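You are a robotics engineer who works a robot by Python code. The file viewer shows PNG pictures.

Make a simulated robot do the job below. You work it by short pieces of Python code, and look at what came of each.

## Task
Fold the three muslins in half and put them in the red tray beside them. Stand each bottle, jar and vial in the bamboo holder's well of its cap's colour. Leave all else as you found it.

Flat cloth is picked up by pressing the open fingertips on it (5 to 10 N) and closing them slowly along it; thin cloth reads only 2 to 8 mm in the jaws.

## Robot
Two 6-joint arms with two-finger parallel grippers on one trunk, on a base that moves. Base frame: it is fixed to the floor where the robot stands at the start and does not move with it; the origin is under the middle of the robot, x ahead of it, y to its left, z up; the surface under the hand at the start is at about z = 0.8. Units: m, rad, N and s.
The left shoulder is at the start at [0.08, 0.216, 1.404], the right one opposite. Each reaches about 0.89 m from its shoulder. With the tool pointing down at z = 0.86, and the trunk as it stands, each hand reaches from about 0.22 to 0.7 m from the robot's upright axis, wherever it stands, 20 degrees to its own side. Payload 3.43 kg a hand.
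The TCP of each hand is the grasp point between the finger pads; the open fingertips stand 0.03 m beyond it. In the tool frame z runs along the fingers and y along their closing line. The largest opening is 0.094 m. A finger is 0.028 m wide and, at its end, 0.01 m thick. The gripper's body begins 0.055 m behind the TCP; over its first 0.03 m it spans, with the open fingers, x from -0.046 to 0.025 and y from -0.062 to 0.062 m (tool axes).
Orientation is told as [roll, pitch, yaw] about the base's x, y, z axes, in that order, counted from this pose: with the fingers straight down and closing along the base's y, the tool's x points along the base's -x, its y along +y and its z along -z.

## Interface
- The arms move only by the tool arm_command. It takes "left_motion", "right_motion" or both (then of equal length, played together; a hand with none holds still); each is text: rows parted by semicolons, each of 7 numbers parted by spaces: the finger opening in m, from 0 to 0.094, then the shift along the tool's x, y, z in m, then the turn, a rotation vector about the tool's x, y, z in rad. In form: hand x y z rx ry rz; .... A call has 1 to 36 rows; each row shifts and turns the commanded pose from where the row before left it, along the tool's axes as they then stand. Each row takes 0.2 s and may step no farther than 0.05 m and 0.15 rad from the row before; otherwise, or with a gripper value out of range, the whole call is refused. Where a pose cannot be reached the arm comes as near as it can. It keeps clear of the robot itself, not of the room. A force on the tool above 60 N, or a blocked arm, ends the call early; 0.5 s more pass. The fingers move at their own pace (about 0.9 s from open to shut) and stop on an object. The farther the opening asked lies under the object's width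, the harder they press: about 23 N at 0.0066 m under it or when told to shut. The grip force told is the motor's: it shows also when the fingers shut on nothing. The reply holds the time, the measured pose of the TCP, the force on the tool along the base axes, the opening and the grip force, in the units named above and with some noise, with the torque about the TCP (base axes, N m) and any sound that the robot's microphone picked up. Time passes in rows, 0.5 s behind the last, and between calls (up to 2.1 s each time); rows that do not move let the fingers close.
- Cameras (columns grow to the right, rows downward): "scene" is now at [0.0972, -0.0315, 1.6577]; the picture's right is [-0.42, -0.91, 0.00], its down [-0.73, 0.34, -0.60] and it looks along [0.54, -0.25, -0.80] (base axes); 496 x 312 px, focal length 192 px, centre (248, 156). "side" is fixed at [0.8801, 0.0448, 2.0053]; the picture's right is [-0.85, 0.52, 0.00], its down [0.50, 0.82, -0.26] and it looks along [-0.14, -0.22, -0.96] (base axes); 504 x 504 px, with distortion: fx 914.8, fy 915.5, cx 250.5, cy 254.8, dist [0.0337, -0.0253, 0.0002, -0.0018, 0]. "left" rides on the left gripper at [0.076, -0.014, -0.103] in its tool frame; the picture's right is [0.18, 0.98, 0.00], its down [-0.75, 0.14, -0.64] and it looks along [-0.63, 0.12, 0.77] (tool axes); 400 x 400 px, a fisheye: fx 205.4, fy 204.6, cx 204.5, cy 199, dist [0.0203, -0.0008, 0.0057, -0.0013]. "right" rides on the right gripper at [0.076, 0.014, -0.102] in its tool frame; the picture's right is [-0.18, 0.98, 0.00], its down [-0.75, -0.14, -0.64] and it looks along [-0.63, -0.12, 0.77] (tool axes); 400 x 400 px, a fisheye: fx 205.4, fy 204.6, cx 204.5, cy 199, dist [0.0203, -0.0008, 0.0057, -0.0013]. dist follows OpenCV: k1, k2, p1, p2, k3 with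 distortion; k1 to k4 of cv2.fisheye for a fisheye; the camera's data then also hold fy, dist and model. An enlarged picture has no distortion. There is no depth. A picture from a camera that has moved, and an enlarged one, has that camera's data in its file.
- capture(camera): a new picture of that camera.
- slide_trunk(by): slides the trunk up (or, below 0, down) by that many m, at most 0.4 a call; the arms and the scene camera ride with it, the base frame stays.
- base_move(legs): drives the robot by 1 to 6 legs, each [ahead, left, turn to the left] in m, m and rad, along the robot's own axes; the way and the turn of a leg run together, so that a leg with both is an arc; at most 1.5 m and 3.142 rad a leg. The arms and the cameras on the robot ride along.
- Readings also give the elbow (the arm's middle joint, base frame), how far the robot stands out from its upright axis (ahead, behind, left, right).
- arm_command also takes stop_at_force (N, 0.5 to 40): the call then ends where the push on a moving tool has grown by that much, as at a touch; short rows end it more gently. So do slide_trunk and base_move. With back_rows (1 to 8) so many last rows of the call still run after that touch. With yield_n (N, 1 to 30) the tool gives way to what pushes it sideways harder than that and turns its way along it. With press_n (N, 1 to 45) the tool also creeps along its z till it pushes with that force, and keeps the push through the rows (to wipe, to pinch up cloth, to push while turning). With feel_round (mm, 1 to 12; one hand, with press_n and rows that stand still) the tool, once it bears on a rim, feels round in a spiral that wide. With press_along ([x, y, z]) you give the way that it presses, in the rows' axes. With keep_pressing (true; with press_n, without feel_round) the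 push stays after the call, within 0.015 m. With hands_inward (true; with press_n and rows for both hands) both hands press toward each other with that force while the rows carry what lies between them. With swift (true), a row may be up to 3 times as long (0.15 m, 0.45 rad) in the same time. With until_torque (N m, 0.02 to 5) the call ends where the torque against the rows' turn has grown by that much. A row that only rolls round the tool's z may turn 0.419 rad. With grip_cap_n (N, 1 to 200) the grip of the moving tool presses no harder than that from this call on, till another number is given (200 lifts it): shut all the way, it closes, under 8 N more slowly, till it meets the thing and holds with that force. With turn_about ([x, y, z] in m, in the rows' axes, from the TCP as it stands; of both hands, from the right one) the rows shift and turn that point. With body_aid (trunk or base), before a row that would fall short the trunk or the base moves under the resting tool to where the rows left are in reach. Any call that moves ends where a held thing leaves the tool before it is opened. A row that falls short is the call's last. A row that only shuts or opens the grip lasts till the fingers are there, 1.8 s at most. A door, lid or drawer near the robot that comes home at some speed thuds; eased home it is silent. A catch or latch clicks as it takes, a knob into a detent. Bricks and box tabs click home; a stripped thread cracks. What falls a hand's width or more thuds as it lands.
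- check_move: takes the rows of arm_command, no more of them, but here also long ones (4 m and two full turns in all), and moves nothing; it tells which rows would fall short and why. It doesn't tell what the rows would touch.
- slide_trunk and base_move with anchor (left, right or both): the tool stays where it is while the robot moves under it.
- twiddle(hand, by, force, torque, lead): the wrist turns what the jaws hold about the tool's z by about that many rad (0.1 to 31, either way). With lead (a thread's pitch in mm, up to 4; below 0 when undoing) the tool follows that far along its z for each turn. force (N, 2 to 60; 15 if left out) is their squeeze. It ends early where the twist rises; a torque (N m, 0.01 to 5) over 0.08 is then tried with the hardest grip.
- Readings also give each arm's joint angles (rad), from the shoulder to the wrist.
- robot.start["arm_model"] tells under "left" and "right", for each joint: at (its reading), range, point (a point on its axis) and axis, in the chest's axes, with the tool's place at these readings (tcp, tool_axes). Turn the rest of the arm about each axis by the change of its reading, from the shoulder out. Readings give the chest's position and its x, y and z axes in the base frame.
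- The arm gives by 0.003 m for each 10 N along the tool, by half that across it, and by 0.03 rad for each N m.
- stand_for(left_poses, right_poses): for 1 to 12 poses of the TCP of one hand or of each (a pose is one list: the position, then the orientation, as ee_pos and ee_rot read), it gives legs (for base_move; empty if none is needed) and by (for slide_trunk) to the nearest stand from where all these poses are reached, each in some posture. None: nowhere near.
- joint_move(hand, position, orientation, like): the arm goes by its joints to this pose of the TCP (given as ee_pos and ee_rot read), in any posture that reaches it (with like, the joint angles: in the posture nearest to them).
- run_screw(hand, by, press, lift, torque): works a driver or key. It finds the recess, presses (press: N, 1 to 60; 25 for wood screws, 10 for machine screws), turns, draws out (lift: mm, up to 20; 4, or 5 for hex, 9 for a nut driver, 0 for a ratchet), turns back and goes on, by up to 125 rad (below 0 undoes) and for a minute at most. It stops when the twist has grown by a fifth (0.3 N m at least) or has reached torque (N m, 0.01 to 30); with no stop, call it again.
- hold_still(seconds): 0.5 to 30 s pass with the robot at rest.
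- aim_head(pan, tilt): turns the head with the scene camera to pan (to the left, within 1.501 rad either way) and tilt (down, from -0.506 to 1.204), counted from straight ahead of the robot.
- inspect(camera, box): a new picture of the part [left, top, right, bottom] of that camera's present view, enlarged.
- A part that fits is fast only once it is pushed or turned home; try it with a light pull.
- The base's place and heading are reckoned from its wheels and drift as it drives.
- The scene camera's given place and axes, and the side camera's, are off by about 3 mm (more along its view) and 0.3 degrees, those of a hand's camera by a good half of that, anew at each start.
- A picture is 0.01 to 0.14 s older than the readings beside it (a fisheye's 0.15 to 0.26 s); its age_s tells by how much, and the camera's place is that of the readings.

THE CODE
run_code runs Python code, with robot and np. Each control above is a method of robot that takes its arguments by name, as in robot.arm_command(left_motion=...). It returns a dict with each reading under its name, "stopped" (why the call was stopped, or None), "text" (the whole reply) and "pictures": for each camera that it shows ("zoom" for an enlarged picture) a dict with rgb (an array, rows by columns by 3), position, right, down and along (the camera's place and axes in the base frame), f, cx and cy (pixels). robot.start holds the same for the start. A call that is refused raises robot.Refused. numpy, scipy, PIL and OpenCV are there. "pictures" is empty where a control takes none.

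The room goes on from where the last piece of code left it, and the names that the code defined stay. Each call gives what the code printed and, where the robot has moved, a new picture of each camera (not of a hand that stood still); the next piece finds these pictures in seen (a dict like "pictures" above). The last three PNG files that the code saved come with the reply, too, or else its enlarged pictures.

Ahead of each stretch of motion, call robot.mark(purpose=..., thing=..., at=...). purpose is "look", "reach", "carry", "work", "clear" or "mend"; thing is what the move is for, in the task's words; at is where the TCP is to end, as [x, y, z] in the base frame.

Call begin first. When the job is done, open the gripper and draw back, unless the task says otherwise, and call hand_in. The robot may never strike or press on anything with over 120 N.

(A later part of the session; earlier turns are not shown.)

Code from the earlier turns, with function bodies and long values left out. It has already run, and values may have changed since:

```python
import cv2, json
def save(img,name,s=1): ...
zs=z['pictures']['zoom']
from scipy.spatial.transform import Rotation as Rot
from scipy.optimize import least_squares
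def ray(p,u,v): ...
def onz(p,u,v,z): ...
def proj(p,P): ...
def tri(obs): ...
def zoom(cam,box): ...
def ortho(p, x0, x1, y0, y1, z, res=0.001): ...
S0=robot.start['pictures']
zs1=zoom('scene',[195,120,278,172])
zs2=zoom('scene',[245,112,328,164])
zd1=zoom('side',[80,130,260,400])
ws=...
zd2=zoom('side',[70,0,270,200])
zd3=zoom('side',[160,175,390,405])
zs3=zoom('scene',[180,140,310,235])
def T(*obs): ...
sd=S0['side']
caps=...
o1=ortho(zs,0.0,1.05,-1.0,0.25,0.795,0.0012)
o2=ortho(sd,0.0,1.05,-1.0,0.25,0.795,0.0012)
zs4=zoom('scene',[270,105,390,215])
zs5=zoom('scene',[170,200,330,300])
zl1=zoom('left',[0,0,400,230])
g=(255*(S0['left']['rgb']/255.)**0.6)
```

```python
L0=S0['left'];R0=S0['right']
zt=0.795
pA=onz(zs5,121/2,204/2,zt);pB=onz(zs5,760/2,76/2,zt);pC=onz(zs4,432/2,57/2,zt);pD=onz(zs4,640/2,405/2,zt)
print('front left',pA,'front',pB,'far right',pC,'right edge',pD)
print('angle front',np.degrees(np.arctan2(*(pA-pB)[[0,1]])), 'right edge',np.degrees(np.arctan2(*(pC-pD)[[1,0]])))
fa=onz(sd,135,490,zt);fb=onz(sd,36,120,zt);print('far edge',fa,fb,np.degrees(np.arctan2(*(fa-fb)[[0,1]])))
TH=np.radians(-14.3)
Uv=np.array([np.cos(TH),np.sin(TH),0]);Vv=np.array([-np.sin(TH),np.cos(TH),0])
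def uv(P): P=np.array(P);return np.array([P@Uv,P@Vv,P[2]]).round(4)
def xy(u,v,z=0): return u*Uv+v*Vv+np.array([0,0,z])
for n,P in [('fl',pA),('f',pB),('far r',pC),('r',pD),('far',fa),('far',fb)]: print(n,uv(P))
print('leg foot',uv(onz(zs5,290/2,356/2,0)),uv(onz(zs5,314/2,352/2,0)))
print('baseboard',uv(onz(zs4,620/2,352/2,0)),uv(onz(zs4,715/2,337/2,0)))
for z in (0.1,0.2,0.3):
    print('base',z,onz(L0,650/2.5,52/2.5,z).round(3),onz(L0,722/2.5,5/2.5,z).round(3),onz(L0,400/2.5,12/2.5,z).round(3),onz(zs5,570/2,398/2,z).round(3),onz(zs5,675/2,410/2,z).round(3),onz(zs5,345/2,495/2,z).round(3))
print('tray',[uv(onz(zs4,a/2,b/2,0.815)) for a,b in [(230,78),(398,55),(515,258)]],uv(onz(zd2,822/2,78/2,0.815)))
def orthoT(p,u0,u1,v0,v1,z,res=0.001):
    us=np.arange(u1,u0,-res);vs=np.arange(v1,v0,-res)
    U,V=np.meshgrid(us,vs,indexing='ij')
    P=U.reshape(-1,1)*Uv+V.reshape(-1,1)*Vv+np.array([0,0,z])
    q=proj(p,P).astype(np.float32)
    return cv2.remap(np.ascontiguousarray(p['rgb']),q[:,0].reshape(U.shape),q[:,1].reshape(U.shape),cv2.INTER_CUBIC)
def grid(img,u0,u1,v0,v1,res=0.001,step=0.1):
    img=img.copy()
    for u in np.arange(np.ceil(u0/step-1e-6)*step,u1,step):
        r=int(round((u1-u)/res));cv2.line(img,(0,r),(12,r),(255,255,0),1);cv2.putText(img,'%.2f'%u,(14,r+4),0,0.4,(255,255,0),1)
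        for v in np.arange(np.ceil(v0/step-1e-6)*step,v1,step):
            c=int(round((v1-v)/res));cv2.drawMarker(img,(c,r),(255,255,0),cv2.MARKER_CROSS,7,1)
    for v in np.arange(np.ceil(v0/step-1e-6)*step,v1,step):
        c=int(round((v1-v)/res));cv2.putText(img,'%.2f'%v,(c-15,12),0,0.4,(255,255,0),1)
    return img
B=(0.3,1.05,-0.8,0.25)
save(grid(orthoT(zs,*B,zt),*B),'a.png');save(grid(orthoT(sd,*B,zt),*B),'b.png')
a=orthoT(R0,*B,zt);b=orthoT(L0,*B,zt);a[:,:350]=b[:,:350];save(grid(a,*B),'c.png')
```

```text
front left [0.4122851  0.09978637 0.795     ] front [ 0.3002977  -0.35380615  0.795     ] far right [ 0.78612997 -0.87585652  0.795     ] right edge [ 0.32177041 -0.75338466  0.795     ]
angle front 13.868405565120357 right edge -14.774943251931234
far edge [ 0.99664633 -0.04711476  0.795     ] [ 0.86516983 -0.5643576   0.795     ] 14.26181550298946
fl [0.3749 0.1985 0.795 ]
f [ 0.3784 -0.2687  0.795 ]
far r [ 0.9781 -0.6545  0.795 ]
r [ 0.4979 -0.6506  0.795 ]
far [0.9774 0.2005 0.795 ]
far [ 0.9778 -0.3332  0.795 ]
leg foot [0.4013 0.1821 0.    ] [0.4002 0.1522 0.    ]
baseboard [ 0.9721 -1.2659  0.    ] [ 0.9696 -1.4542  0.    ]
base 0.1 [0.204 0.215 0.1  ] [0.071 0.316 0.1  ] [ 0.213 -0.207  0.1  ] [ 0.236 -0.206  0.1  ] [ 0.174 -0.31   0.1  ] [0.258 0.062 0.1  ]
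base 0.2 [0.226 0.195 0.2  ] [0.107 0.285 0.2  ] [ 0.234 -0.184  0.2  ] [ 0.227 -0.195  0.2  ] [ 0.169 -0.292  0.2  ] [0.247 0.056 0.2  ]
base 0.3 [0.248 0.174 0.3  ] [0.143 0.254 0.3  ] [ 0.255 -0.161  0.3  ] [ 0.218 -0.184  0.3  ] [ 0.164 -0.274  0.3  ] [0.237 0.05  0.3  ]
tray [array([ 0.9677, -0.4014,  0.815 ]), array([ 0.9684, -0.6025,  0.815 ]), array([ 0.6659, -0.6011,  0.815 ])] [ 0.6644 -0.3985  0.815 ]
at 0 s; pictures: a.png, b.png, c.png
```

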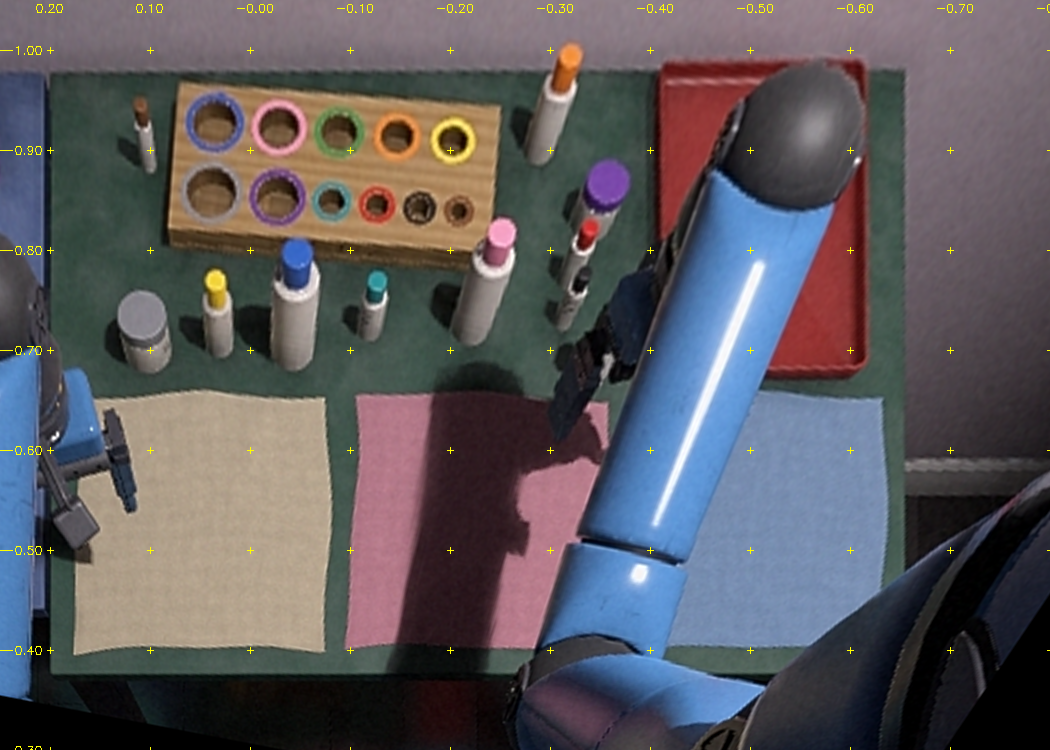

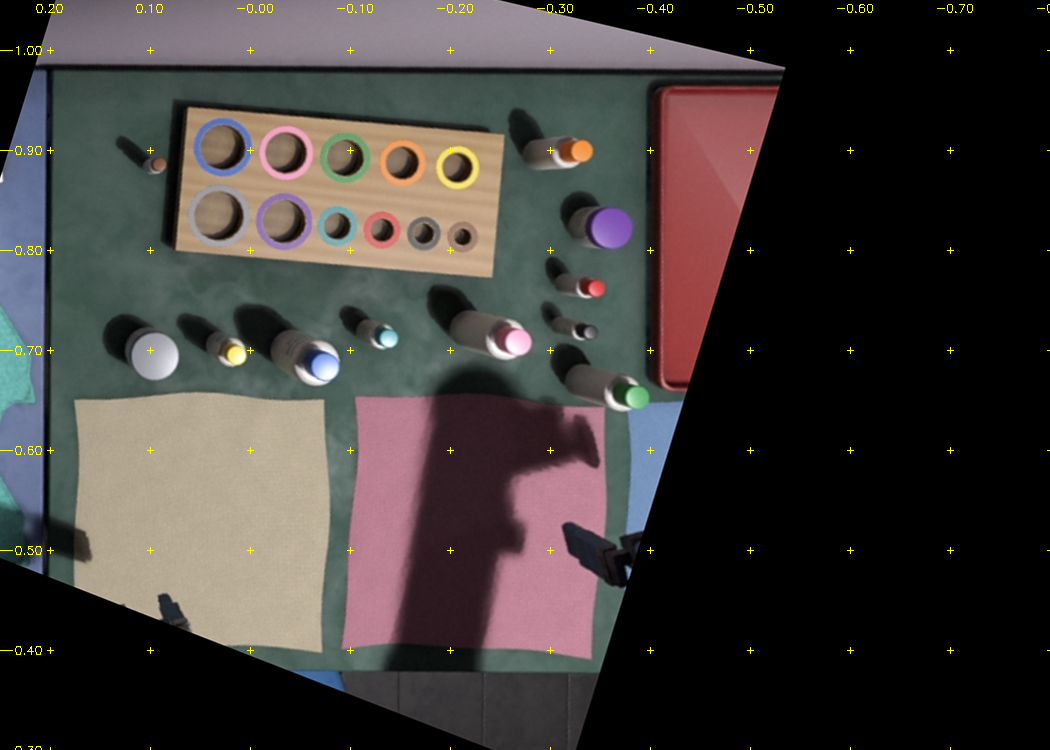

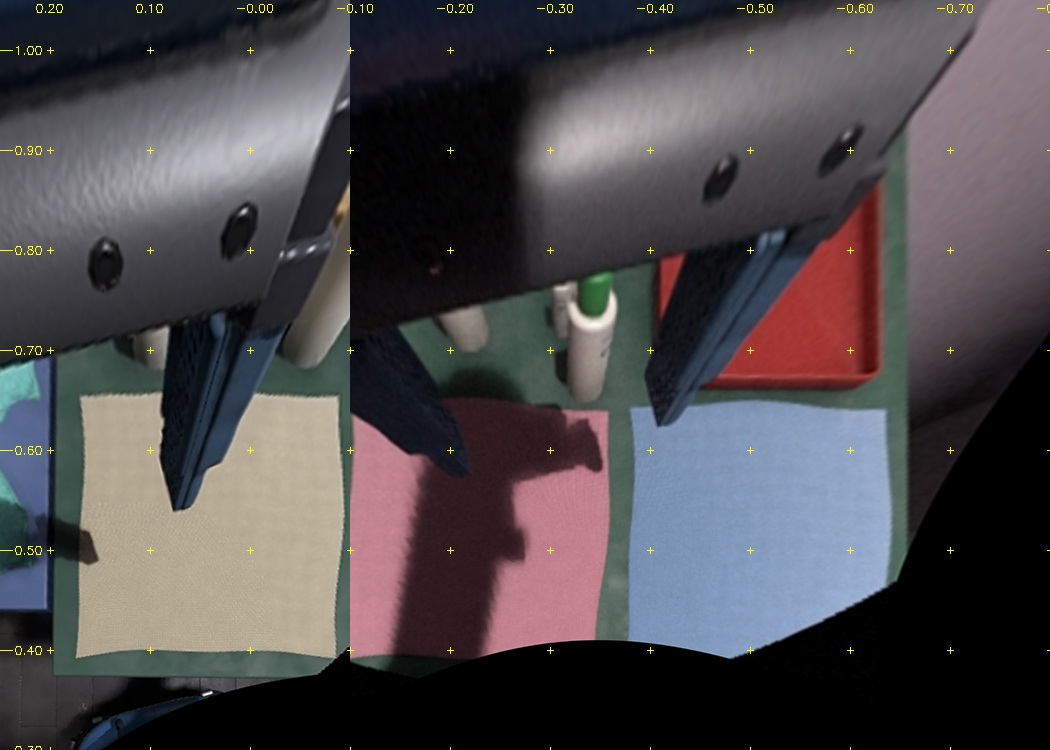

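```python
def zoom_at(cam,base,P,half=None):
    q=proj(base,P)[0];H,W=base['rgb'].shape[:2]
    hw,hh=W/12,H/12
    if half: hw,hh=hw*half,hh*half
    l=min(max(q[0]-hw,0),W-2*hw);t=min(max(q[1]-hh,0),H-2*hh)
    return zoom(cam,[int(round(l)),int(round(t)),int(round(l+2*hw)),int(round(t+2*hh))])
corners={'bNL':(0.397,0.175),'bNR':(0.398,-0.073),'bFR':(0.651,-0.075),'bFL':(0.651,0.174),'pFL':(0.654,-0.106),'pFR':(0.644,-0.355),'pNL':(0.401,-0.094),'pNR':(0.392,-0.341),'uFL':(0.645,-0.379),'uFR':(0.648,-0.632),'tNL':(0.376,0.199)}
vis={'scene':['bNL','bNR','bFR','pFL','pFR','pNL','uFR','tNL'],'side':['bNR','bFR','bFL','pFL','pFR','pNL','pNR','uFL'],'left':['bNL','bNR','bFR','bFL','pFL','tNL'],'right':['bFR','pFL','pFR','pNL','uFL','uFR']}
tiles=[];ZC={}
for cam,ks in vis.items():
    row=[]
    for k in ks:
        P=xy(*corners[k],0.801);z=zoom_at(cam,S0[cam],P);ZC[cam,k]=z
        u,v=corners[k];r=0.0002
        o=orthoT(z,u-0.0199,u+0.02,v-0.0199,v+0.02,0.801,r)[:200,:200].copy()
        o=(255*(o/255.)**0.8).astype(np.uint8)
        cv2.putText(o,cam+' '+k,(2,12),0,0.45,(255,255,0),1);cv2.drawMarker(o,(100,100),(255,0,0),0,9,1)
        tiles.append(o)
while len(tiles)%6: tiles.append(np.zeros((200,200,3),np.uint8))
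save(np.vstack([np.hstack(tiles[i:i+6]) for i in range(0,len(tiles),6)]),'a.png')
```

```text
at 0 s; pictures: a.png
```

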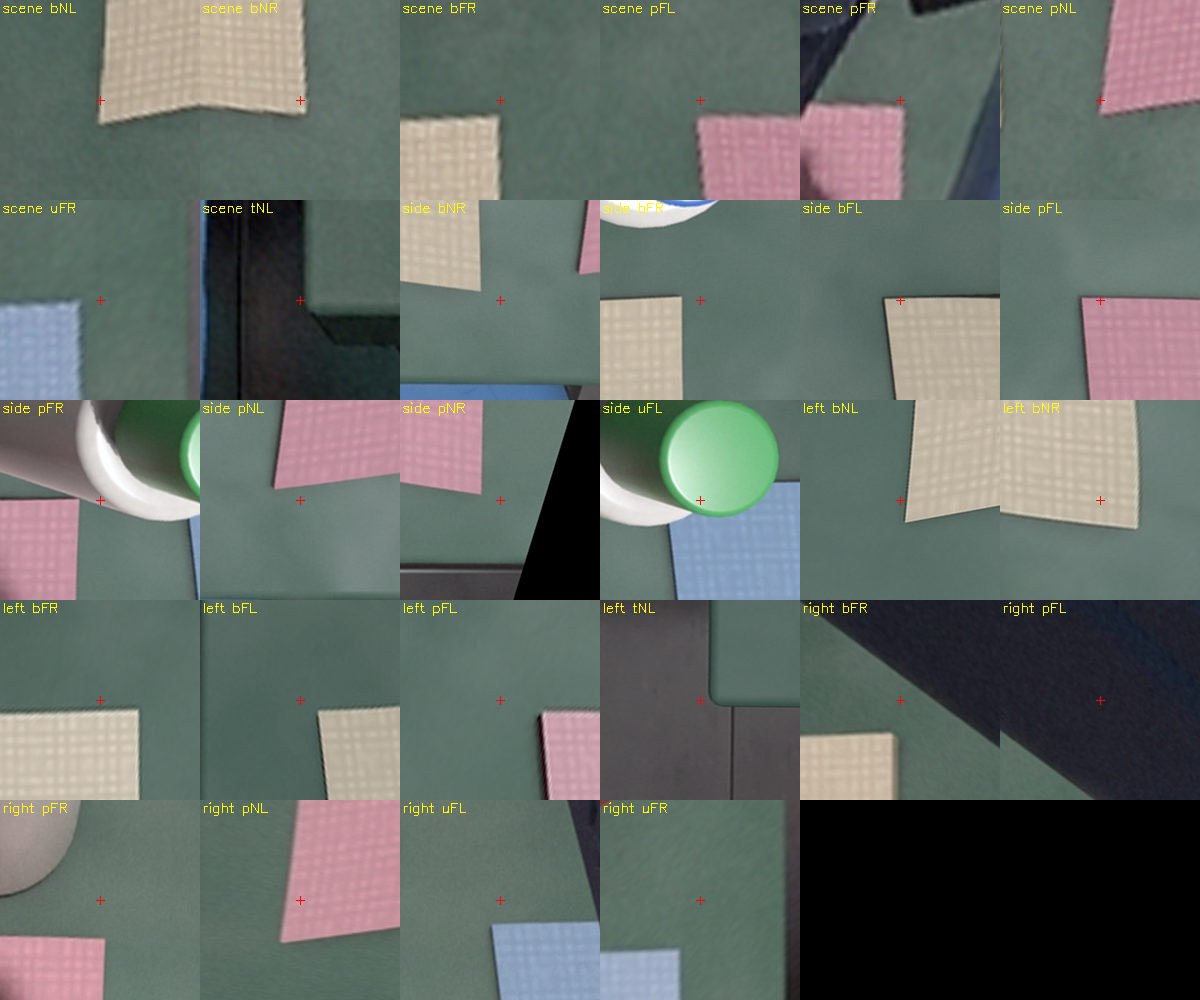

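```python
picks={('scene','bNL'):(98,125),('scene','bNR'):(306,115),('scene','bFR'):(499,116),('scene','pFL'):(697,116),('scene','pFR'):(905,105),('scene','pNL'):(1100,115),('scene','uFR'):(80,301),
('side','bNR'):(481,291),('side','bFR'):(682,296),('side','bFL'):(885,298),('side','pFL'):(1082,298),('side','pFR'):(79,499),('side','pNL'):(274,489),('side','pNR'):(481,494),('side','uFL'):(664,483),
('left','bNL'):(905,523),('left','bNR'):(1138,528),('left','bFR'):(139,710),('left','bFL'):(318,711),('left','pFL'):(541,713),
('right','bFR'):(894,733),('right','pFR'):(105,939),('right','pNL'):(281,943),('right','uFL'):(492,924),('right','uFR'):(680,950)}
OBS=[] # (cam, point, world ray with told pose, sigma rad)
for (cam,k),(a,b) in picks.items():
    u,v=corners[k];P=xy(u+0.02-(b%200)*0.0002,v+0.02-(a%200)*0.0002,0.801)
    d=P-S0[cam]['position'];OBS.append((cam,k,d/np.linalg.norm(d),0.0005 if cam in('scene','side') else 0.001))
for k,(a,b) in ws.items():
    OBS.append(('scene','w_'+k,ray(zs1,a[0]/2-.25,a[1]/2-.25),0.0006));OBS.append(('side','w_'+k,ray(zd1,b[0]/2-.25,b[1]/2-.25),0.0005))
for k,o in caps.items():
    OBS.append(('scene','c_'+k,ray(o[0][0],o[0][1]/2-.25,o[0][2]/2-.25),0.0008));OBS.append(('side','c_'+k,ray(o[1][0],o[1][1]/2-.25,o[1][2]/2-.25),0.0006))
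cams=['scene','side','left','right'];pn=sorted({o[1] for o in OBS})
def unpack(x):
    C={c:(x[6*i:6*i+3],x[6*i+3:6*i+6]) for i,c in enumerate(cams)};o=24
    return C,x[o],x[o+1],{k:x[o+2+3*i:o+5+3*i] for i,k in enumerate(pn)}
def res(x):
    C,zc,zh,Pt=unpack(x);r=[]
    for c in cams:
        s=1 if c in('scene','side') else 0.55
        r+=list(C[c][0]/(0.003*s))+list(C[c][1]/(0.004*s))
    for c,k,d,s in OBS:
        dd=Rot.from_rotvec(C[c][1]).apply(d);w=Pt[k]-S0[c]['position']-C[c][0];w/=np.linalg.norm(w);r+=list(np.cross(dd,w)/s)
    for k in pn:
        if k.startswith('w_'): r.append((Pt[k][2]-zh)/0.0001)
        elif not k.startswith('c_'): r.append((Pt[k][2]-zc)/0.0003)
    return np.array(r)
x0=np.concatenate([np.zeros(24),[0.8,0.825]]+[[0.6,-0.2,0.82]]*len(pn))
sol=least_squares(res,x0);C0,zc,zh,PT=unpack(sol.x)
print('cost',sol.cost,len(sol.fun),'cloth z',zc,'holder z',zh)
for c in cams: print(c,(C0[c][0]*1000).round(1),np.degrees(C0[c][1]).round(2))
for k in pn: print(k,uv(PT[k]))
```

```text
cost 9.407772183652693 246 cloth z 0.805003677430091 holder z 0.8290677839828665
scene [-0.5 -0.9  0.4] [ 0.18 -0.01 -0.44]
side [-2.4 -2.  -0.1] [-0.09  0.32 -0.05]
left [-0.3  1.5 -1.1] [ 0.06 -0.05  0.08]
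right [ 1.1 -0.6  1. ] [-0.09 -0.07  0.04]
bFL [0.6438 0.1714 0.805 ]
bFR [ 0.644  -0.0769  0.8049]
bNL [0.3919 0.1745 0.805 ]
bNR [ 0.3923 -0.0746  0.8051]
c_black [ 0.7168 -0.3109  0.8666]
c_blue [ 0.6924 -0.0446  0.9224]
c_brown [0.8751 0.0953 0.8665]
c_grey [0.6931 0.0975 0.8507]
c_orange [ 0.8866 -0.2887  0.8944]
c_pink [ 0.7132 -0.2209  0.9163]
c_purple [ 0.8146 -0.3393  0.8496]
c_red [ 0.758  -0.3164  0.866 ]
c_teal [ 0.7111 -0.1207  0.8659]
c_yellow [0.6981 0.0265 0.8855]
pFL [ 0.6465 -0.1075  0.805 ]
pFR [ 0.6363 -0.3561  0.805 ]
pNL [ 0.3952 -0.0941  0.8051]
pNR [ 0.3849 -0.3429  0.805 ]
uFL [ 0.6403 -0.3773  0.805 ]
uFR [ 0.6385 -0.6259  0.805 ]
w_black [ 0.8092 -0.1672  0.8291]
w_blue [0.8934 0.0286 0.8291]
w_brown [ 0.8059 -0.2049  0.8291]
w_green [ 0.8828 -0.0904  0.8291]
w_grey [0.8265 0.0323 0.8291]
w_orange [ 0.8781 -0.1462  0.8291]
w_pink [ 0.8878 -0.0329  0.8291]
w_purple [ 0.8209 -0.031   0.8291]
w_red [ 0.813  -0.1264  0.8291]
w_teal [ 0.8165 -0.0827  0.8291]
w_yellow [ 0.8734 -0.1997  0.8291]
at 0 s; pictures: none, as the robot has not moved
```

```python
AM=robot.start['arm_model']
RD=np.array([[-1,0,0],[0,1,0],[0,0,-1.]])
def Rtool(rpy): return Rot.from_euler('xyz',rpy).as_matrix()@RD
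def rpy_of(R): return Rot.from_matrix(R@RD.T).as_euler('xyz')
def fk(h,q):
    m=AM[h];R=np.eye(3);t=np.zeros(3);pts=[]
    for i in range(7):
        p=np.array(m['point'][i]);a=np.array(m['axis'][i]);pts.append(R@p+t)
        if np.linalg.norm(a)>0.5:
            Ri=Rot.from_rotvec(a/np.linalg.norm(a)*(q[i]-m['at'][i])).as_matrix()
            t=t+R@(p-Ri@p);R=R@Ri
    return R@np.array(m['tcp'])+t,R@np.array(m['tool_axes']).T,np.array(pts)
IDX=[0,1,3,4,5,6]
def ik(h,p,R,q0=None):
    m=AM[h];q=np.array(m['at'] if q0 is None else q0,float);rg=np.array(m['range'])[IDX]
    def f(x):
        q[IDX]=x;a,b,_=fk(h,q);return np.concatenate([a-p,0.2*Rot.from_matrix(b@R.T).as_rotvec()])
    s=least_squares(f,np.clip(q[IDX],rg[:,0]+1e-3,rg[:,1]-1e-3),bounds=(rg[:,0],rg[:,1]),xtol=1e-6,ftol=1e-8,max_nfev=60);q[IDX]=s.x
    return q.copy(),np.linalg.norm(s.fun)
def fmt(rows): return '; '.join(' '.join('%.5f'%x for x in r) for r in rows)
def rel(p0,R0_,p1,R1,g): return [g]+list(R0_.T@(np.array(p1)-p0))+list(Rot.from_matrix(R0_.T@R1).as_rotvec())
st=robot.start
pl=np.array(st['left_ee_pos']);Rl=Rtool(st['left_ee_rot']);pr=np.array(st['right_ee_pos']);Rr=Rtool(st['right_ee_rot'])
# virtual probe of the torso at table height
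for y,z in [(0.1,0.66),(0.2,0.66),(0.0,0.66),(0.1,0.83)]:
    W=[(np.array([0.36,y,z]),Rtool([0,0,np.pi/2]))]+[(np.array([x,y,z]),Rtool([0,0,np.pi/2])) for x in np.arange(0.30,0.03,-0.02)]
    rows=[];p,R=pl,Rl
    for a,b in W: rows.append(rel(p,R,a,b,0.0));p,R=a,b
    print(y,z,robot.check_move(left_motion=fmt(rows))['text'][:700],'\n')
```

```text
0.1 0.66 left hand would fall short: row 10, 11, 12, 13, 14, 15 (row 10: the arm would meet the robot's body; short by 0.016 m and 0.0 rad; no clear posture reaches the last pose from here; it does with the base -0.071 m ahead and -0.071 to the left; with body_aid the robot looks for a place from which the rows are in reach) 

0.2 0.66 left hand would fall short: row 13, 14, 15 (row 13: the arm would meet the robot's body; short by 0.011 m and 0.0 rad; no clear posture reaches the last pose from here; it does with the base -0.1 m ahead and 0.0 to the left; it does with the tool turned by [-0.192, -0.192, 0.0] rad about the base axes; with body_aid the robot looks for a place from which the rows are in reach) 

0.0 0.66 left hand would fall short: row 8, 9, 10, 11, 12, 13, 14, 15 (row 8: the arm would meet the robot's body; short by 0.014 m and 0.0 rad; no clear posture reaches the last pose from here; it does with the base -0.2 m ahead and 0.0 to the left; with body_aid the robot looks for a place from which the rows are in reach) 

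0.1 0.83 left hand would fall short: row 10, 11, 12, 13, 14, 15 (row 10: the arm would meet the robot's body; short by 0.016 m and 0.0 rad; no clear posture reaches the last pose from here; it does with the base -0.071 m ahead and -0.071 to the left; with body_aid the robot looks for a place from which the rows are in reach)
at 0 s; pictures: scene, side
```

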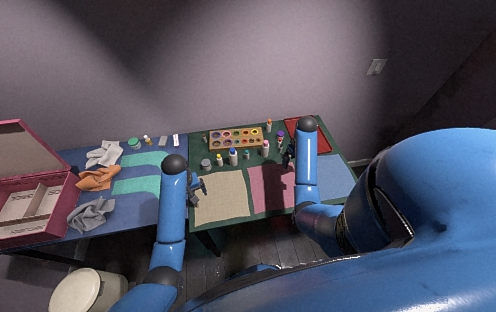

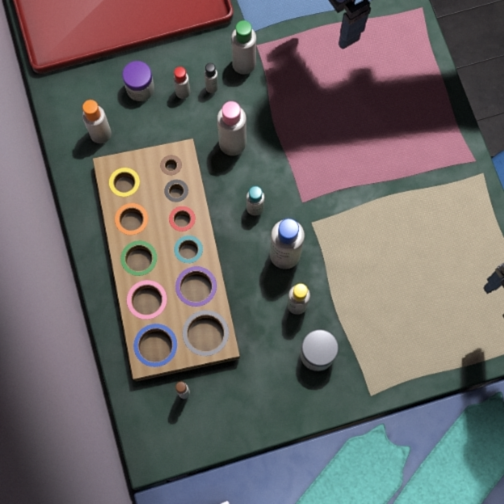

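```python
def Rz(a): return Rot.from_rotvec([0,0,a]).as_matrix()
def Rx(a): return Rot.from_rotvec([a,0,0]).as_matrix()
def Ry(a): return Rot.from_rotvec([0,a,0]).as_matrix()
rad=np.radians
def RT(yaw=0,lean=0,pitch=0):
    # table-frame tool attitude: lean>0 wrist to tool-left, pitch>0 fingers point forward
    return Rz(rad(yaw))@Rx(-rad(lean))@Ry(-rad(pitch))@RD
def tochest(S,p,R):
    u0,v0,hd,zc_=S;M=Rz(rad(hd)).T
    return M@(np.array(p)-np.array([u0,v0,zc_])),M@R
def segd(a,b,c,d):
    t=np.linspace(0,1,25)[:,None];A=a+(b-a)*t;Bq=c+(d-c)*t
    return np.linalg.norm(A[:,None]-Bq[None],axis=2).min()
def caps_(h,q):
    p,R,pts=fk(h,q)
    return [(pts[1],pts[3],0.05),(pts[3],pts[5],0.04),(pts[5],p-R[:,2]*0.1,0.04),(p+R@[-0.01,0.035,-0.085],p+R@[-0.01,-0.035,-0.085],0.04),(p+R@[0.076,0,-0.103],p+R@[0.03,0,-0.12],0.028)]
def armgap(ql,qr): return min(segd(a,b,c,d)-r-s for a,b,r in caps_('left',ql) for c,d,s in caps_('right',qr))
def seed(h,p):
    q=np.array(AM[h]['at']);sy=0.216 if h=='left' else -0.216;a=np.arctan2(p[1]-sy,p[0]-0.08)
    q[0]=a if h=='left' else -a;q[6]=0;q[5]=-1.6;return q
def ev(S,L,R_):
    p,R=tochest(S,*L);ql,el=ik('left',p,R,seed('left',p));p,R=tochest(S,*R_);qr,er=ik('right',p,R,seed('right',p))
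    return el,er,armgap(ql,qr),ql,qr
def pair(u,v,z,yaw,lean,half=0.095):
    R=RT(yaw,lean);e=Rz(rad(yaw))@[1,0,0];c=np.array([u,v,z])-R[:,2]*0.03  # u,v,z = fingertips
    return (c+e*half,R),(c-e*half,R)
tests={'hi':pair(0.808,-0.56,0.945,0,20),'lo':pair(0.808,-0.46,0.812,0,20),'pink':pair(0.517,-0.226,0.805,45*0,0),'pinkV':pair(0.517,-0.226,0.805,90,0),'pinkUp':pair(0.5,-0.226,0.94,0,0),'blue':pair(0.515,-0.503,0.805,0,0),'blueUp':pair(0.53,-0.53,0.95,0,10)}
for S in [(0.2,-0.15,-40,1.404),(0.2,-0.2,-35,1.404),(0.2,-0.25,-35,1.404),(0.2,-0.25,-35,1.35),(0.21,-0.22,-45,1.38),(0.2,-0.3,-30,1.404)]:
    print(S)
    for k,(L,R_) in tests.items():
        el,er,g,ql,qr=ev(S,L,R_);print('  ',k,'%.3f %.3f gap %.3f'%(el,er,g),ql[IDX].round(2),qr[IDX].round(2))
```

```text
(0.2, -0.15, -40, 1.404)
   hi 0.021 0.000 gap 0.022 [-0.03  1.12  0.22  0.29 -1.05  0.63] [-0.51  0.78  0.88 -0.34 -1.59 -0.21]
   lo 0.024 0.010 gap 0.028 [ 0.09  0.91  0.22  0.35 -0.88  0.43] [-0.67  0.9   0.22 -0.38 -1.11  0.14]
   pink 0.000 0.000 gap 0.038 [-0.03 -0.2   1.88  0.   -1.68  0.73] [-1.14 -0.07  1.76  0.   -1.69  0.44]
   pinkV 0.000 0.000 gap 0.038 [ 0.02 -0.58  2.14 -0.   -1.56  2.25] [-0.81  0.11  1.55  0.   -1.66 -1.46]
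   pinkUp 0.018 0.019 gap 0.037 [-0.07 -0.21  2.29  0.   -2.01  0.77] [-1.16 -0.09  2.17  0.   -2.01  0.46]
   blue 0.000 0.000 gap 0.038 [-0.45  0.47  1.03  0.   -1.5   1.15] [-0.27 -0.08  1.77  0.   -1.69 -0.43]
   blueUp 0.000 0.009 gap 0.041 [-0.41  0.47  1.48  0.08 -1.79  1.13] [-0.32  0.    2.12 -0.18 -2.01 -0.46]
(0.2, -0.2, -35, 1.404)
   hi 0.012 0.000 gap 0.028 [-0.07  1.12  0.22  0.3  -1.09  0.58] [-0.51  0.67  1.08 -0.35 -1.71 -0.16]
   lo 0.018 0.000 gap 0.024 [ 0.06  0.91  0.22  0.36 -0.92  0.37] [-0.69  0.84  0.34 -0.37 -1.23  0.21]
   pink 0.000 0.000 gap 0.030 [-0.   -0.23  1.91 -0.   -1.68  0.61] [-1.22 -0.04  1.72  0.   -1.68  0.61]
   pinkV 0.000 0.000 gap 0.038 [ 0.16 -0.6   2.15 -0.   -1.55  2.02] [-0.87  0.09  1.58  0.   -1.67 -1.31]
   pinkUp 0.017 0.018 gap 0.022 [-0.04 -0.25  2.32 -0.   -2.01  0.65] [-1.25 -0.05  2.14  0.   -2.01  0.64]
   blue 0.000 0.000 gap 0.038 [-0.49  0.38  1.17  0.   -1.56  1.1 ] [-0.33 -0.18  1.87  0.   -1.68 -0.28]
   blueUp 0.000 0.014 gap 0.044 [-0.45  0.4   1.59  0.09 -1.84  1.09] [-0.39 -0.11  2.22 -0.19 -2.01 -0.32]
(0.2, -0.25, -35, 1.404)
   hi 0.000 0.000 gap 0.032 [-0.    0.93  0.6   0.29 -1.33  0.57] [-0.6   0.66  1.1  -0.35 -1.75 -0.08]
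   lo 0.001 0.003 gap 0.039 [ 0.14  0.9   0.22  0.37 -0.98  0.28] [-0.77  0.9   0.22 -0.37 -1.19  0.31]
   pink 0.000 0.000 gap 0.002 [ 0.16 -0.3   1.97 -0.   -1.66  0.45] [-1.33  0.05  1.63  0.   -1.67  0.72]
   pinkV 0.000 0.000 gap 0.038 [ 0.52 -0.64  2.17 -0.   -1.52  1.66] [-0.99  0.13  1.52  0.   -1.66 -1.19]
   pinkUp 0.014 0.017 gap -0.004 [ 0.13 -0.32  2.39 -0.   -2.01  0.48] [-1.36  0.04  2.04  0.   -2.01  0.75]
   blue 0.000 0.000 gap 0.038 [-0.44  0.25  1.37  0.   -1.62  1.05] [-0.5  -0.21  1.89  0.   -1.68 -0.11]
   blueUp 0.000 0.019 gap 0.047 [-0.39  0.29  1.76  0.1  -1.9   1.04] [-0.55 -0.14  2.25 -0.2  -2.01 -0.16]
(0.2, -0.25, -35, 1.35)
   hi 0.000 0.000 gap 0.029 [-0.    0.91  0.81  0.28 -1.51  0.62] [-0.6   0.69  1.22 -0.37 -1.89 -0.13]
   lo 0.000 0.000 gap 0.013 [ 0.14  0.71  0.77  0.32 -1.33  0.42] [-0.77  0.72  0.75 -0.34 -1.53  0.19]
   pink 0.000 0.000 gap 0.002 [ 0.16 -0.29  2.13 -0.   -1.84  0.45] [-1.33  0.06  1.79  0.   -1.84  0.72]
   pinkV 0.000 0.000 gap 0.038 [ 0.52 -0.65  2.34 -0.   -1.69  1.66] [-0.99  0.14  1.68  0.   -1.82 -1.19]
   pinkUp 0.042 0.046 gap -0.006 [ 0.13 -0.35  2.54 -0.   -2.01  0.48] [-1.36  0.02  2.18  0.   -2.01  0.75]
   blue 0.000 0.000 gap 0.038 [-0.44  0.25  1.54  0.   -1.79  1.05] [-0.5  -0.2   2.05  0.   -1.85 -0.11]
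   blueUp 0.009 0.047 gap 0.059 [-0.39  0.34  1.86  0.11 -2.01  1.06] [-0.55 -0.16  2.39 -0.21 -2.01 -0.19]
(0.21, -0.22, -45, 1.38)
   hi 0.000 0.000 gap 0.033 [ 0.15  0.78  0.96  0.28 -1.53  0.65] [-0.7   0.78  0.96 -0.35 -1.7  -0.14]
   lo 0.000 0.008 gap 0.021 [ 0.3   0.6   0.87  0.32 -1.31  0.43] [-0.87  0.94  0.22 -0.37 -1.19  0.22]
   pink 0.000 0.000 gap 0.009 [ 0.3  -0.38  2.1  -0.   -1.72  0.49] [-1.37  0.04  1.72  0.   -1.75  0.58]
   pinkV 0.000 0.000 gap 0.038 [ 0.71 -0.74  2.28 -0.   -1.54  1.64] [-1.05  0.17  1.55  0.   -1.72 -1.31]
   pinkUp 0.023 0.030 gap 0.004 [ 0.26 -0.41  2.52 -0.   -2.01  0.53] [-1.39  0.02  2.12  0.   -2.01  0.61]
   blue 0.000 0.000 gap 0.038 [-0.32  0.19  1.52  0.   -1.71  1.1 ] [-0.55 -0.11  1.87  0.   -1.76 -0.24]
   blueUp 0.000 0.028 gap 0.050 [-0.27  0.27  1.87  0.09 -1.99  1.1 ] [-0.6  -0.05  2.21 -0.2  -2.01 -0.3 ]
(0.2, -0.3, -30, 1.404)
   hi 0.000 0.000 gap 0.022 [-0.03  0.87  0.71  0.3  -1.4   0.53] [-0.61  0.6   1.2  -0.36 -1.82 -0.  ]
   lo 0.000 0.000 gap 0.033 [ 0.12  0.83  0.34  0.37 -1.07  0.25] [-0.78  0.81  0.4  -0.35 -1.32  0.37]
   pink 0.000 0.000 gap -0.023 [ 0.22 -0.3   1.97 -0.   -1.66  0.3 ] [-1.38  0.11  1.55  0.   -1.66  0.86]
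   pinkV 0.000 0.000 gap 0.038 [ 0.68 -0.6   2.15 -0.   -1.55  1.41] [-1.05  0.15  1.5   0.   -1.65 -1.05]
   pinkUp 0.014 0.014 gap -0.025 [ 0.2  -0.33  2.39 -0.   -2.01  0.32] [-1.41  0.12  1.95  0.   -2.01  0.89]
   blue 0.000 0.000 gap 0.038 [-0.46  0.18  1.46  0.   -1.64  0.98] [-0.61 -0.27  1.94  0.   -1.67  0.09]
   blueUp 0.000 0.024 gap 0.049 [-0.41  0.24  1.83  0.11 -1.93  0.98] [-0.66 -0.21  2.3  -0.2  -2.01  0.03]
at 0 s; pictures: none, as the robot has not moved
```

```python
import re
a=rad(37);e=np.array([np.cos(a),np.sin(a),0]);n=np.array([-e[1],e[0],0])
for off in (-0.06,0.0,0.06,0.12):
    Rp=Rtool([0,0,a+np.pi/2]);ds=np.arange(0.30,0.05,-0.01)
    W=[(e*0.36+n*off+[0,0,0.68],Rp)]+[(e*d+n*off+[0,0,0.68],Rp) for d in ds]
    rows=[];p,R=pl,Rl
    for A_,b in W: rows.append(rel(p,R,A_,b,0.0));p,R=A_,b
    t=robot.check_move(left_motion=fmt(rows))['text'];m=re.search(r'\(row (\d+): ([^;]*); short by ([\d.]+)',t)
    print(off,(ds[int(m[1])-2]+float(m[3]),m[2]) if m else t)
def corr(p,cam):
    q=dict(p);M=Rot.from_rotvec(C0[cam][1]).as_matrix();q['position']=p['position']+C0[cam][0]
    for k in('right','down','along'):q[k]=M@p[k]
    return q
zt=0.804
Bt=(0.6,1.0,-0.68,-0.25)
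ims=[grid(orthoT(corr(p,c),*Bt,0.822,0.0007),*Bt,0.0007,0.05) for p,c in[(zs4,'scene'),(zoom('side',[0,0,270,200]),'side')]]
save(np.hstack(ims),'a.png')
zz=zoom('scene',[290,120,345,165]);save(zz['rgb'],'b.png',2)
zr=zoom('right',[20,120,220,300]);save(zr['rgb'],'c.png',2)
```

```text
-0.06 (np.float64(0.21599999999999991), 'joint 6 at its end (1 is at the shoulder)')
0.0 (np.float64(0.2089999999999999), 'joint 6 at its end (1 is at the shoulder)')
0.06 (np.float64(0.2009999999999999), 'joint 6 at its end (1 is at the shoulder)')
0.12 (np.float64(0.10999999999999978), "the arm would meet the robot's body")
at 0 s; pictures: scene, side, a.png, b.png, c.png
```

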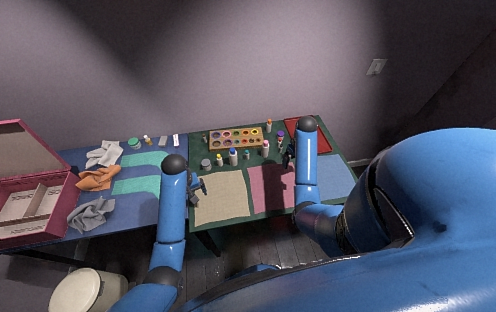

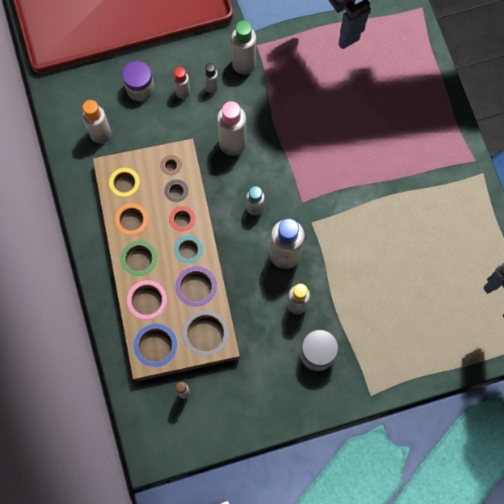

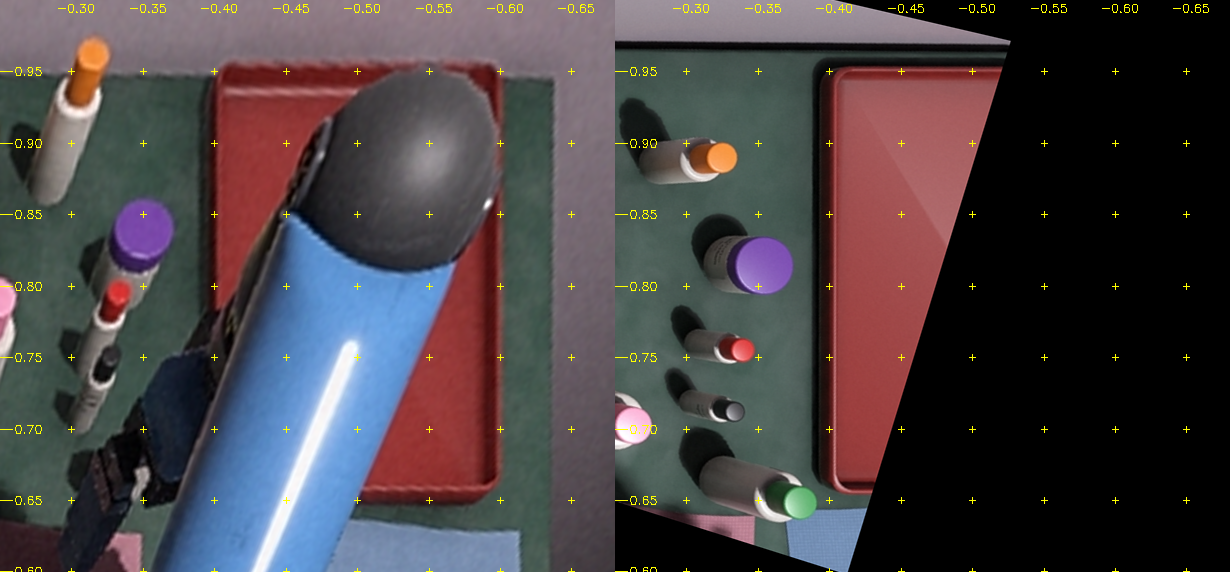

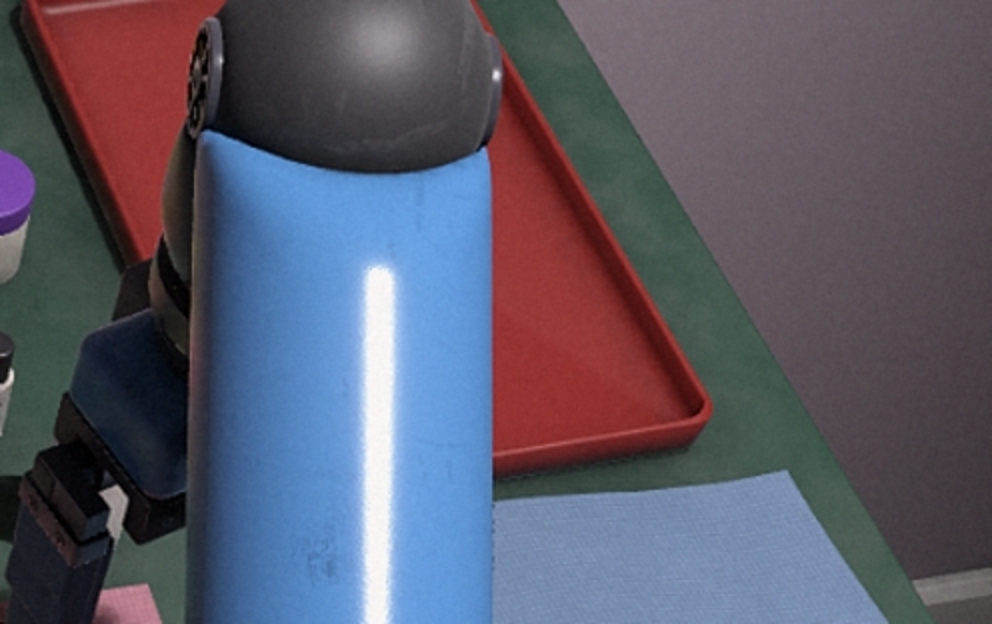

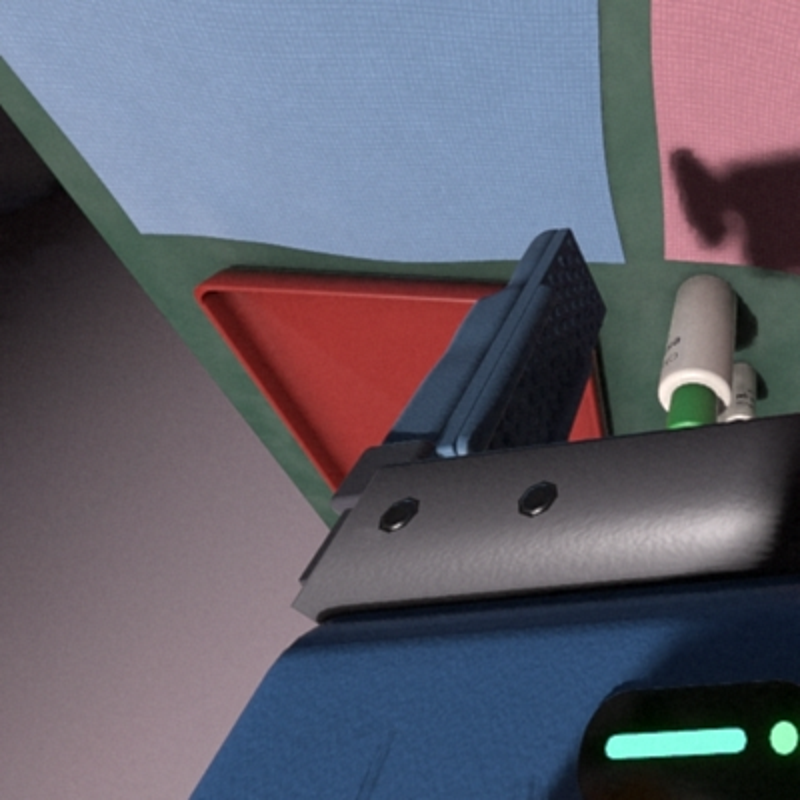

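```python
for off in (-0.06,-0.02,0.02,0.06):
    Rp=Rtool([0,0,a-np.pi/2]);ds=np.arange(0.30,0.05,-0.01)
    W=[(e*0.36+n*off+[0,0,0.68],Rp)]+[(e*d+n*off+[0,0,0.68],Rp) for d in ds]
    rows=[];p,R=pl,Rl
    for A_,b in W: rows.append(rel(p,R,A_,b,0.0));p,R=A_,b
    t=robot.check_move(left_motion=fmt(rows))['text'];m=re.search(r'\(row (\d+): ([^;]*); short by ([\d.]+)',t)
    print(off,(ds[int(m[1])-2]+float(m[3]),m[2]) if m else t)
print(robot.stand_for(left_poses=[list(xy(0.9,-0.46,0.84))+[0,0,TH]],right_poses=[list(xy(0.71,-0.46,0.84))+[0,0,TH]])['text'])
```

```text
-0.06 (np.float64(0.17199999999999988), "the arm would meet the robot's body")
-0.02 (np.float64(0.17599999999999988), "the arm would meet the robot's body")
0.02 (np.float64(0.2039999999999999), "the arm would meet the robot's body")
0.06 (np.float64(0.1889999999999999), "the arm would meet the robot's body")
legs: None
by: None
at 0 s; pictures: scene, side
```

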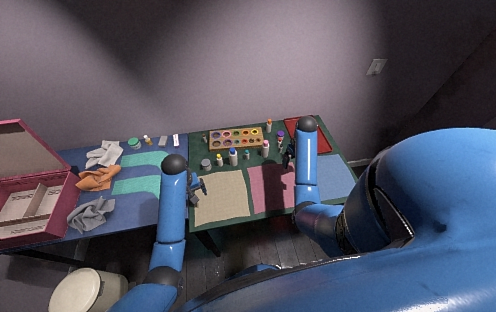

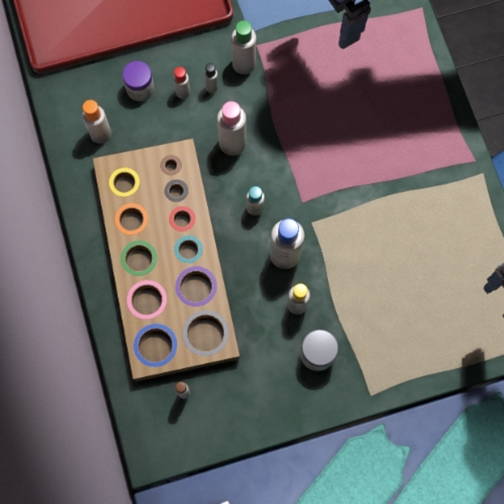

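```python
from scipy.spatial.transform import Slerp
# table frame T <-> base (odometry) frame: p_base = G_R p_T + G_t
G={'R':Rz(TH),'t':np.zeros(3)}
def toB(p,R=None):
    q=G['R']@np.array(p,float)+G['t'];return q if R is None else (q,G['R']@R)
def toT(p,R=None):
    q=G['R'].T@(np.array(p,float)-G['t']);return q if R is None else (q,G['R'].T@R)
def twist(A,Bq):
    d=Rz(-rad(A[2]))[:2,:2]@(np.array(Bq[:2])-A[:2]);th=rad(Bq[2]-A[2])
    s=np.sinc(th/2/np.pi);w=Rz(-th/2)[:2,:2]@d/s;return [w[0],w[1],th]
def arc(A,tw,n=20):
    out=[]
    for t in np.linspace(0,1,n):
        th=tw[2]*t;d=Rz(rad(A[2])+th/2)[:2,:2]@np.array(tw[:2])*t*np.sinc(th/2/np.pi)
        out.append((A[0]+d[0],A[1]+d[1],A[2]+np.degrees(th)))
    return out
legs_=[(0.395,0.15),(0.425,0.15),(0.395,0.18),(0.395,-0.605),(0.395,-0.635),(0.425,-0.605)]
def baseclear(S):
    m=9
    for l in legs_:
        q=Rz(-rad(S[2]))[:2,:2]@(np.array(l)-S[:2]);dx=max(q[0]-0.18,-0.25-q[0],0);dy=max(abs(q[1])-0.23,0);m=min(m,np.hypot(dx,dy)-0.08)
    return m
SA=(0,0,14.3);SM=(0.03,-0.215,-15);SB=(0.2,-0.235,-36)
t1=twist(SA,SM);t2=twist(SM,SB);print(t1,t2)
hold=np.array([0.43,-0.07]);yawR=75.7
for S in arc(SA,t1,7)+arc(SM,t2,7):
    c=np.array(S[:2])+Rz(rad(S[2]))[:2,:2]@hold;ee=np.array([np.cos(rad(S[2]+yawR)),np.sin(rad(S[2]+yawR))])
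    print(np.round(S,3),'leg clr %.3f'%baseclear(S),'cloth ends',(c+0.125*ee).round(3),(c-0.125*ee).round(3))
def softik(h,S,tip,R,q0=None,margin=0.03):
    m=AM[h];p,Rc=tochest(S,tip,R);q=seed(h,p) if q0 is None else np.array(q0,float);rg=np.array(m['range'])[IDX].copy();rg[:,0]+=margin;rg[:,1]-=margin;rg[2,0]=0.35
    def f(x):
        q[IDX]=x;a,b,_=fk(h,q);return np.concatenate([(a+b[:,2]*0.03-p)*100,Rot.from_matrix(b@Rc.T).as_rotvec()])
    s=least_squares(f,np.clip(q[IDX],rg[:,0]+1e-3,rg[:,1]-1e-3),bounds=(rg[:,0],rg[:,1]));q[IDX]=s.x
    a,b,_=fk(h,q);M=Rz(rad(S[2]))
    return M@a+[S[0],S[1],S[3]],M@b,q.copy(),np.degrees(np.linalg.norm(s.fun[3:]))
def pairS(S,u,v,z,yaw,lean,half=0.095,pitch=(0,0)):
    e=Rz(rad(yaw))@[1,0,0];c=np.array([u,v,z])
    return softik('left',S,c+e*half,RT(yaw,lean,pitch[0])),softik('right',S,c-e*half,RT(yaw,lean,pitch[1]))
S1=SB+(1.404,)
seq=[(0.517,-0.226,0.805,87,0),(0.51,-0.25,0.93,80,20),(0.5,-0.38,0.94,55,20),(0.507,-0.545,0.94,40,20),(0.62,-0.56,0.945,15,20),(0.805,-0.57,0.94,0,20),(0.805,-0.52,0.865,0,20),(0.805,-0.465,0.815,0,20),(0.515,-0.503,0.805,0,0),(0.53,-0.52,0.93,0,10)]
for w in seq:
    L,R_=pairS(S1,*w);print(w,'dev %.1f %.1f gap %.3f'%(L[3],R_[3],armgap(L[2],R_[2])),L[2][IDX].round(2),R_[2][IDX].round(2))
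```

```text
[np.float64(0.031656606171469), np.float64(-0.21717136946880036), np.float64(-0.5113814708343386)] [np.float64(0.16296033505338797), np.float64(0.05544500488055536), np.float64(-0.3665191429188092)]
[ 0.   0.  14.3] leg clr 0.160 cloth ends [0.434 0.163] [ 0.434 -0.087]
[ 0.013 -0.034  9.417] leg clr 0.147 cloth ends [0.459 0.092] [ 0.438 -0.158]
[ 0.022 -0.07   4.533] leg clr 0.129 cloth ends [0.478 0.018] [ 0.435 -0.229]
[ 0.029 -0.106 -0.35 ] leg clr 0.107 cloth ends [ 0.49  -0.057] [ 0.427 -0.299]
[ 0.032 -0.142 -5.233] leg clr 0.101 cloth ends [ 0.496 -0.133] [ 0.412 -0.369]
[  0.033  -0.179 -10.117] leg clr 0.117 cloth ends [ 0.495 -0.209] [ 0.392 -0.437]
[  0.03   -0.215 -15.   ] leg clr 0.151 cloth ends [ 0.488 -0.285] [ 0.366 -0.503]
[  0.03   -0.215 -15.   ] leg clr 0.151 cloth ends [ 0.488 -0.285] [ 0.366 -0.503]
[  0.059  -0.214 -18.5  ] leg clr 0.143 cloth ends [ 0.512 -0.312] [ 0.377 -0.522]
[  0.087  -0.215 -22.   ] leg clr 0.143 cloth ends [ 0.534 -0.34 ] [ 0.386 -0.541]
[  0.116  -0.217 -25.5  ] leg clr 0.142 cloth ends [ 0.554 -0.369] [ 0.394 -0.562]
[  0.144  -0.221 -29.   ] leg clr 0.136 cloth ends [ 0.572 -0.4  ] [ 0.401 -0.582]
[  0.172  -0.227 -32.5  ] leg clr 0.128 cloth ends [ 0.589 -0.432] [ 0.406 -0.603]
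[  0.2    -0.235 -36.   ] leg clr 0.115 cloth ends [ 0.603 -0.465] [ 0.411 -0.624]
(0.517, -0.226, 0.805, 87, 0) dev 0.0 0.0 gap 0.038 [ 0.45 -0.63  2.16 -0.   -1.53  1.7 ] [-0.98  0.11  1.55  0.   -1.66 -1.17]
(0.51, -0.25, 0.93, 80, 20) dev 11.3 0.0 gap 0.020 [-0.62 -0.88  2.54 -0.5  -1.52  2.66] [-1.06 -0.09  2.13 -0.2  -1.75 -1.03]
(0.5, -0.38, 0.94, 55, 20) dev 0.0 0.0 gap 0.038 [-0.36 -0.46  2.46 -0.13 -1.67  1.92] [-0.81 -0.24  2.31 -0.25 -1.8  -0.87]
(0.507, -0.545, 0.94, 40, 20) dev 0.0 0.0 gap 0.038 [-0.53  0.03  2.04 -0.1  -1.73  1.83] [-0.28 -0.2   2.27 -0.18 -1.76 -1.1 ]
(0.62, -0.56, 0.945, 15, 20) dev 0.0 0.0 gap 0.038 [-0.24  0.34  1.64  0.15 -1.66  1.16] [-0.49  0.11  1.96 -0.34 -1.91 -0.54]
(0.805, -0.57, 0.94, 0, 20) dev 0.0 0.0 gap 0.038 [-0.02  1.02  0.4   0.3  -1.22  0.57] [-0.57  0.67  1.07 -0.35 -1.71 -0.11]
(0.805, -0.52, 0.865, 0, 20) dev 1.0 0.0 gap 0.035 [ 0.05  0.92  0.35  0.33 -1.08  0.46] [-0.66  0.69  0.8  -0.35 -1.51  0.05]
(0.805, -0.465, 0.815, 0, 20) dev 1.3 0.5 gap 0.035 [ 0.13  0.84  0.35  0.35 -1.02  0.34] [-0.75  0.84  0.35 -0.36 -1.24  0.25]
(0.515, -0.503, 0.805, 0, 0) dev 0.0 0.0 gap 0.038 [-0.44  0.27  1.34  0.   -1.61  1.07] [-0.46 -0.19  1.88  0.   -1.68 -0.16]
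(0.53, -0.52, 0.93, 0, 10) dev 0.0 4.2 gap 0.046 [-0.38  0.28  1.72  0.1  -1.84  1.04] [-0.56 -0.14  2.22 -0.2  -1.98 -0.17]
at 0 s; pictures: none, as the robot has not moved
```

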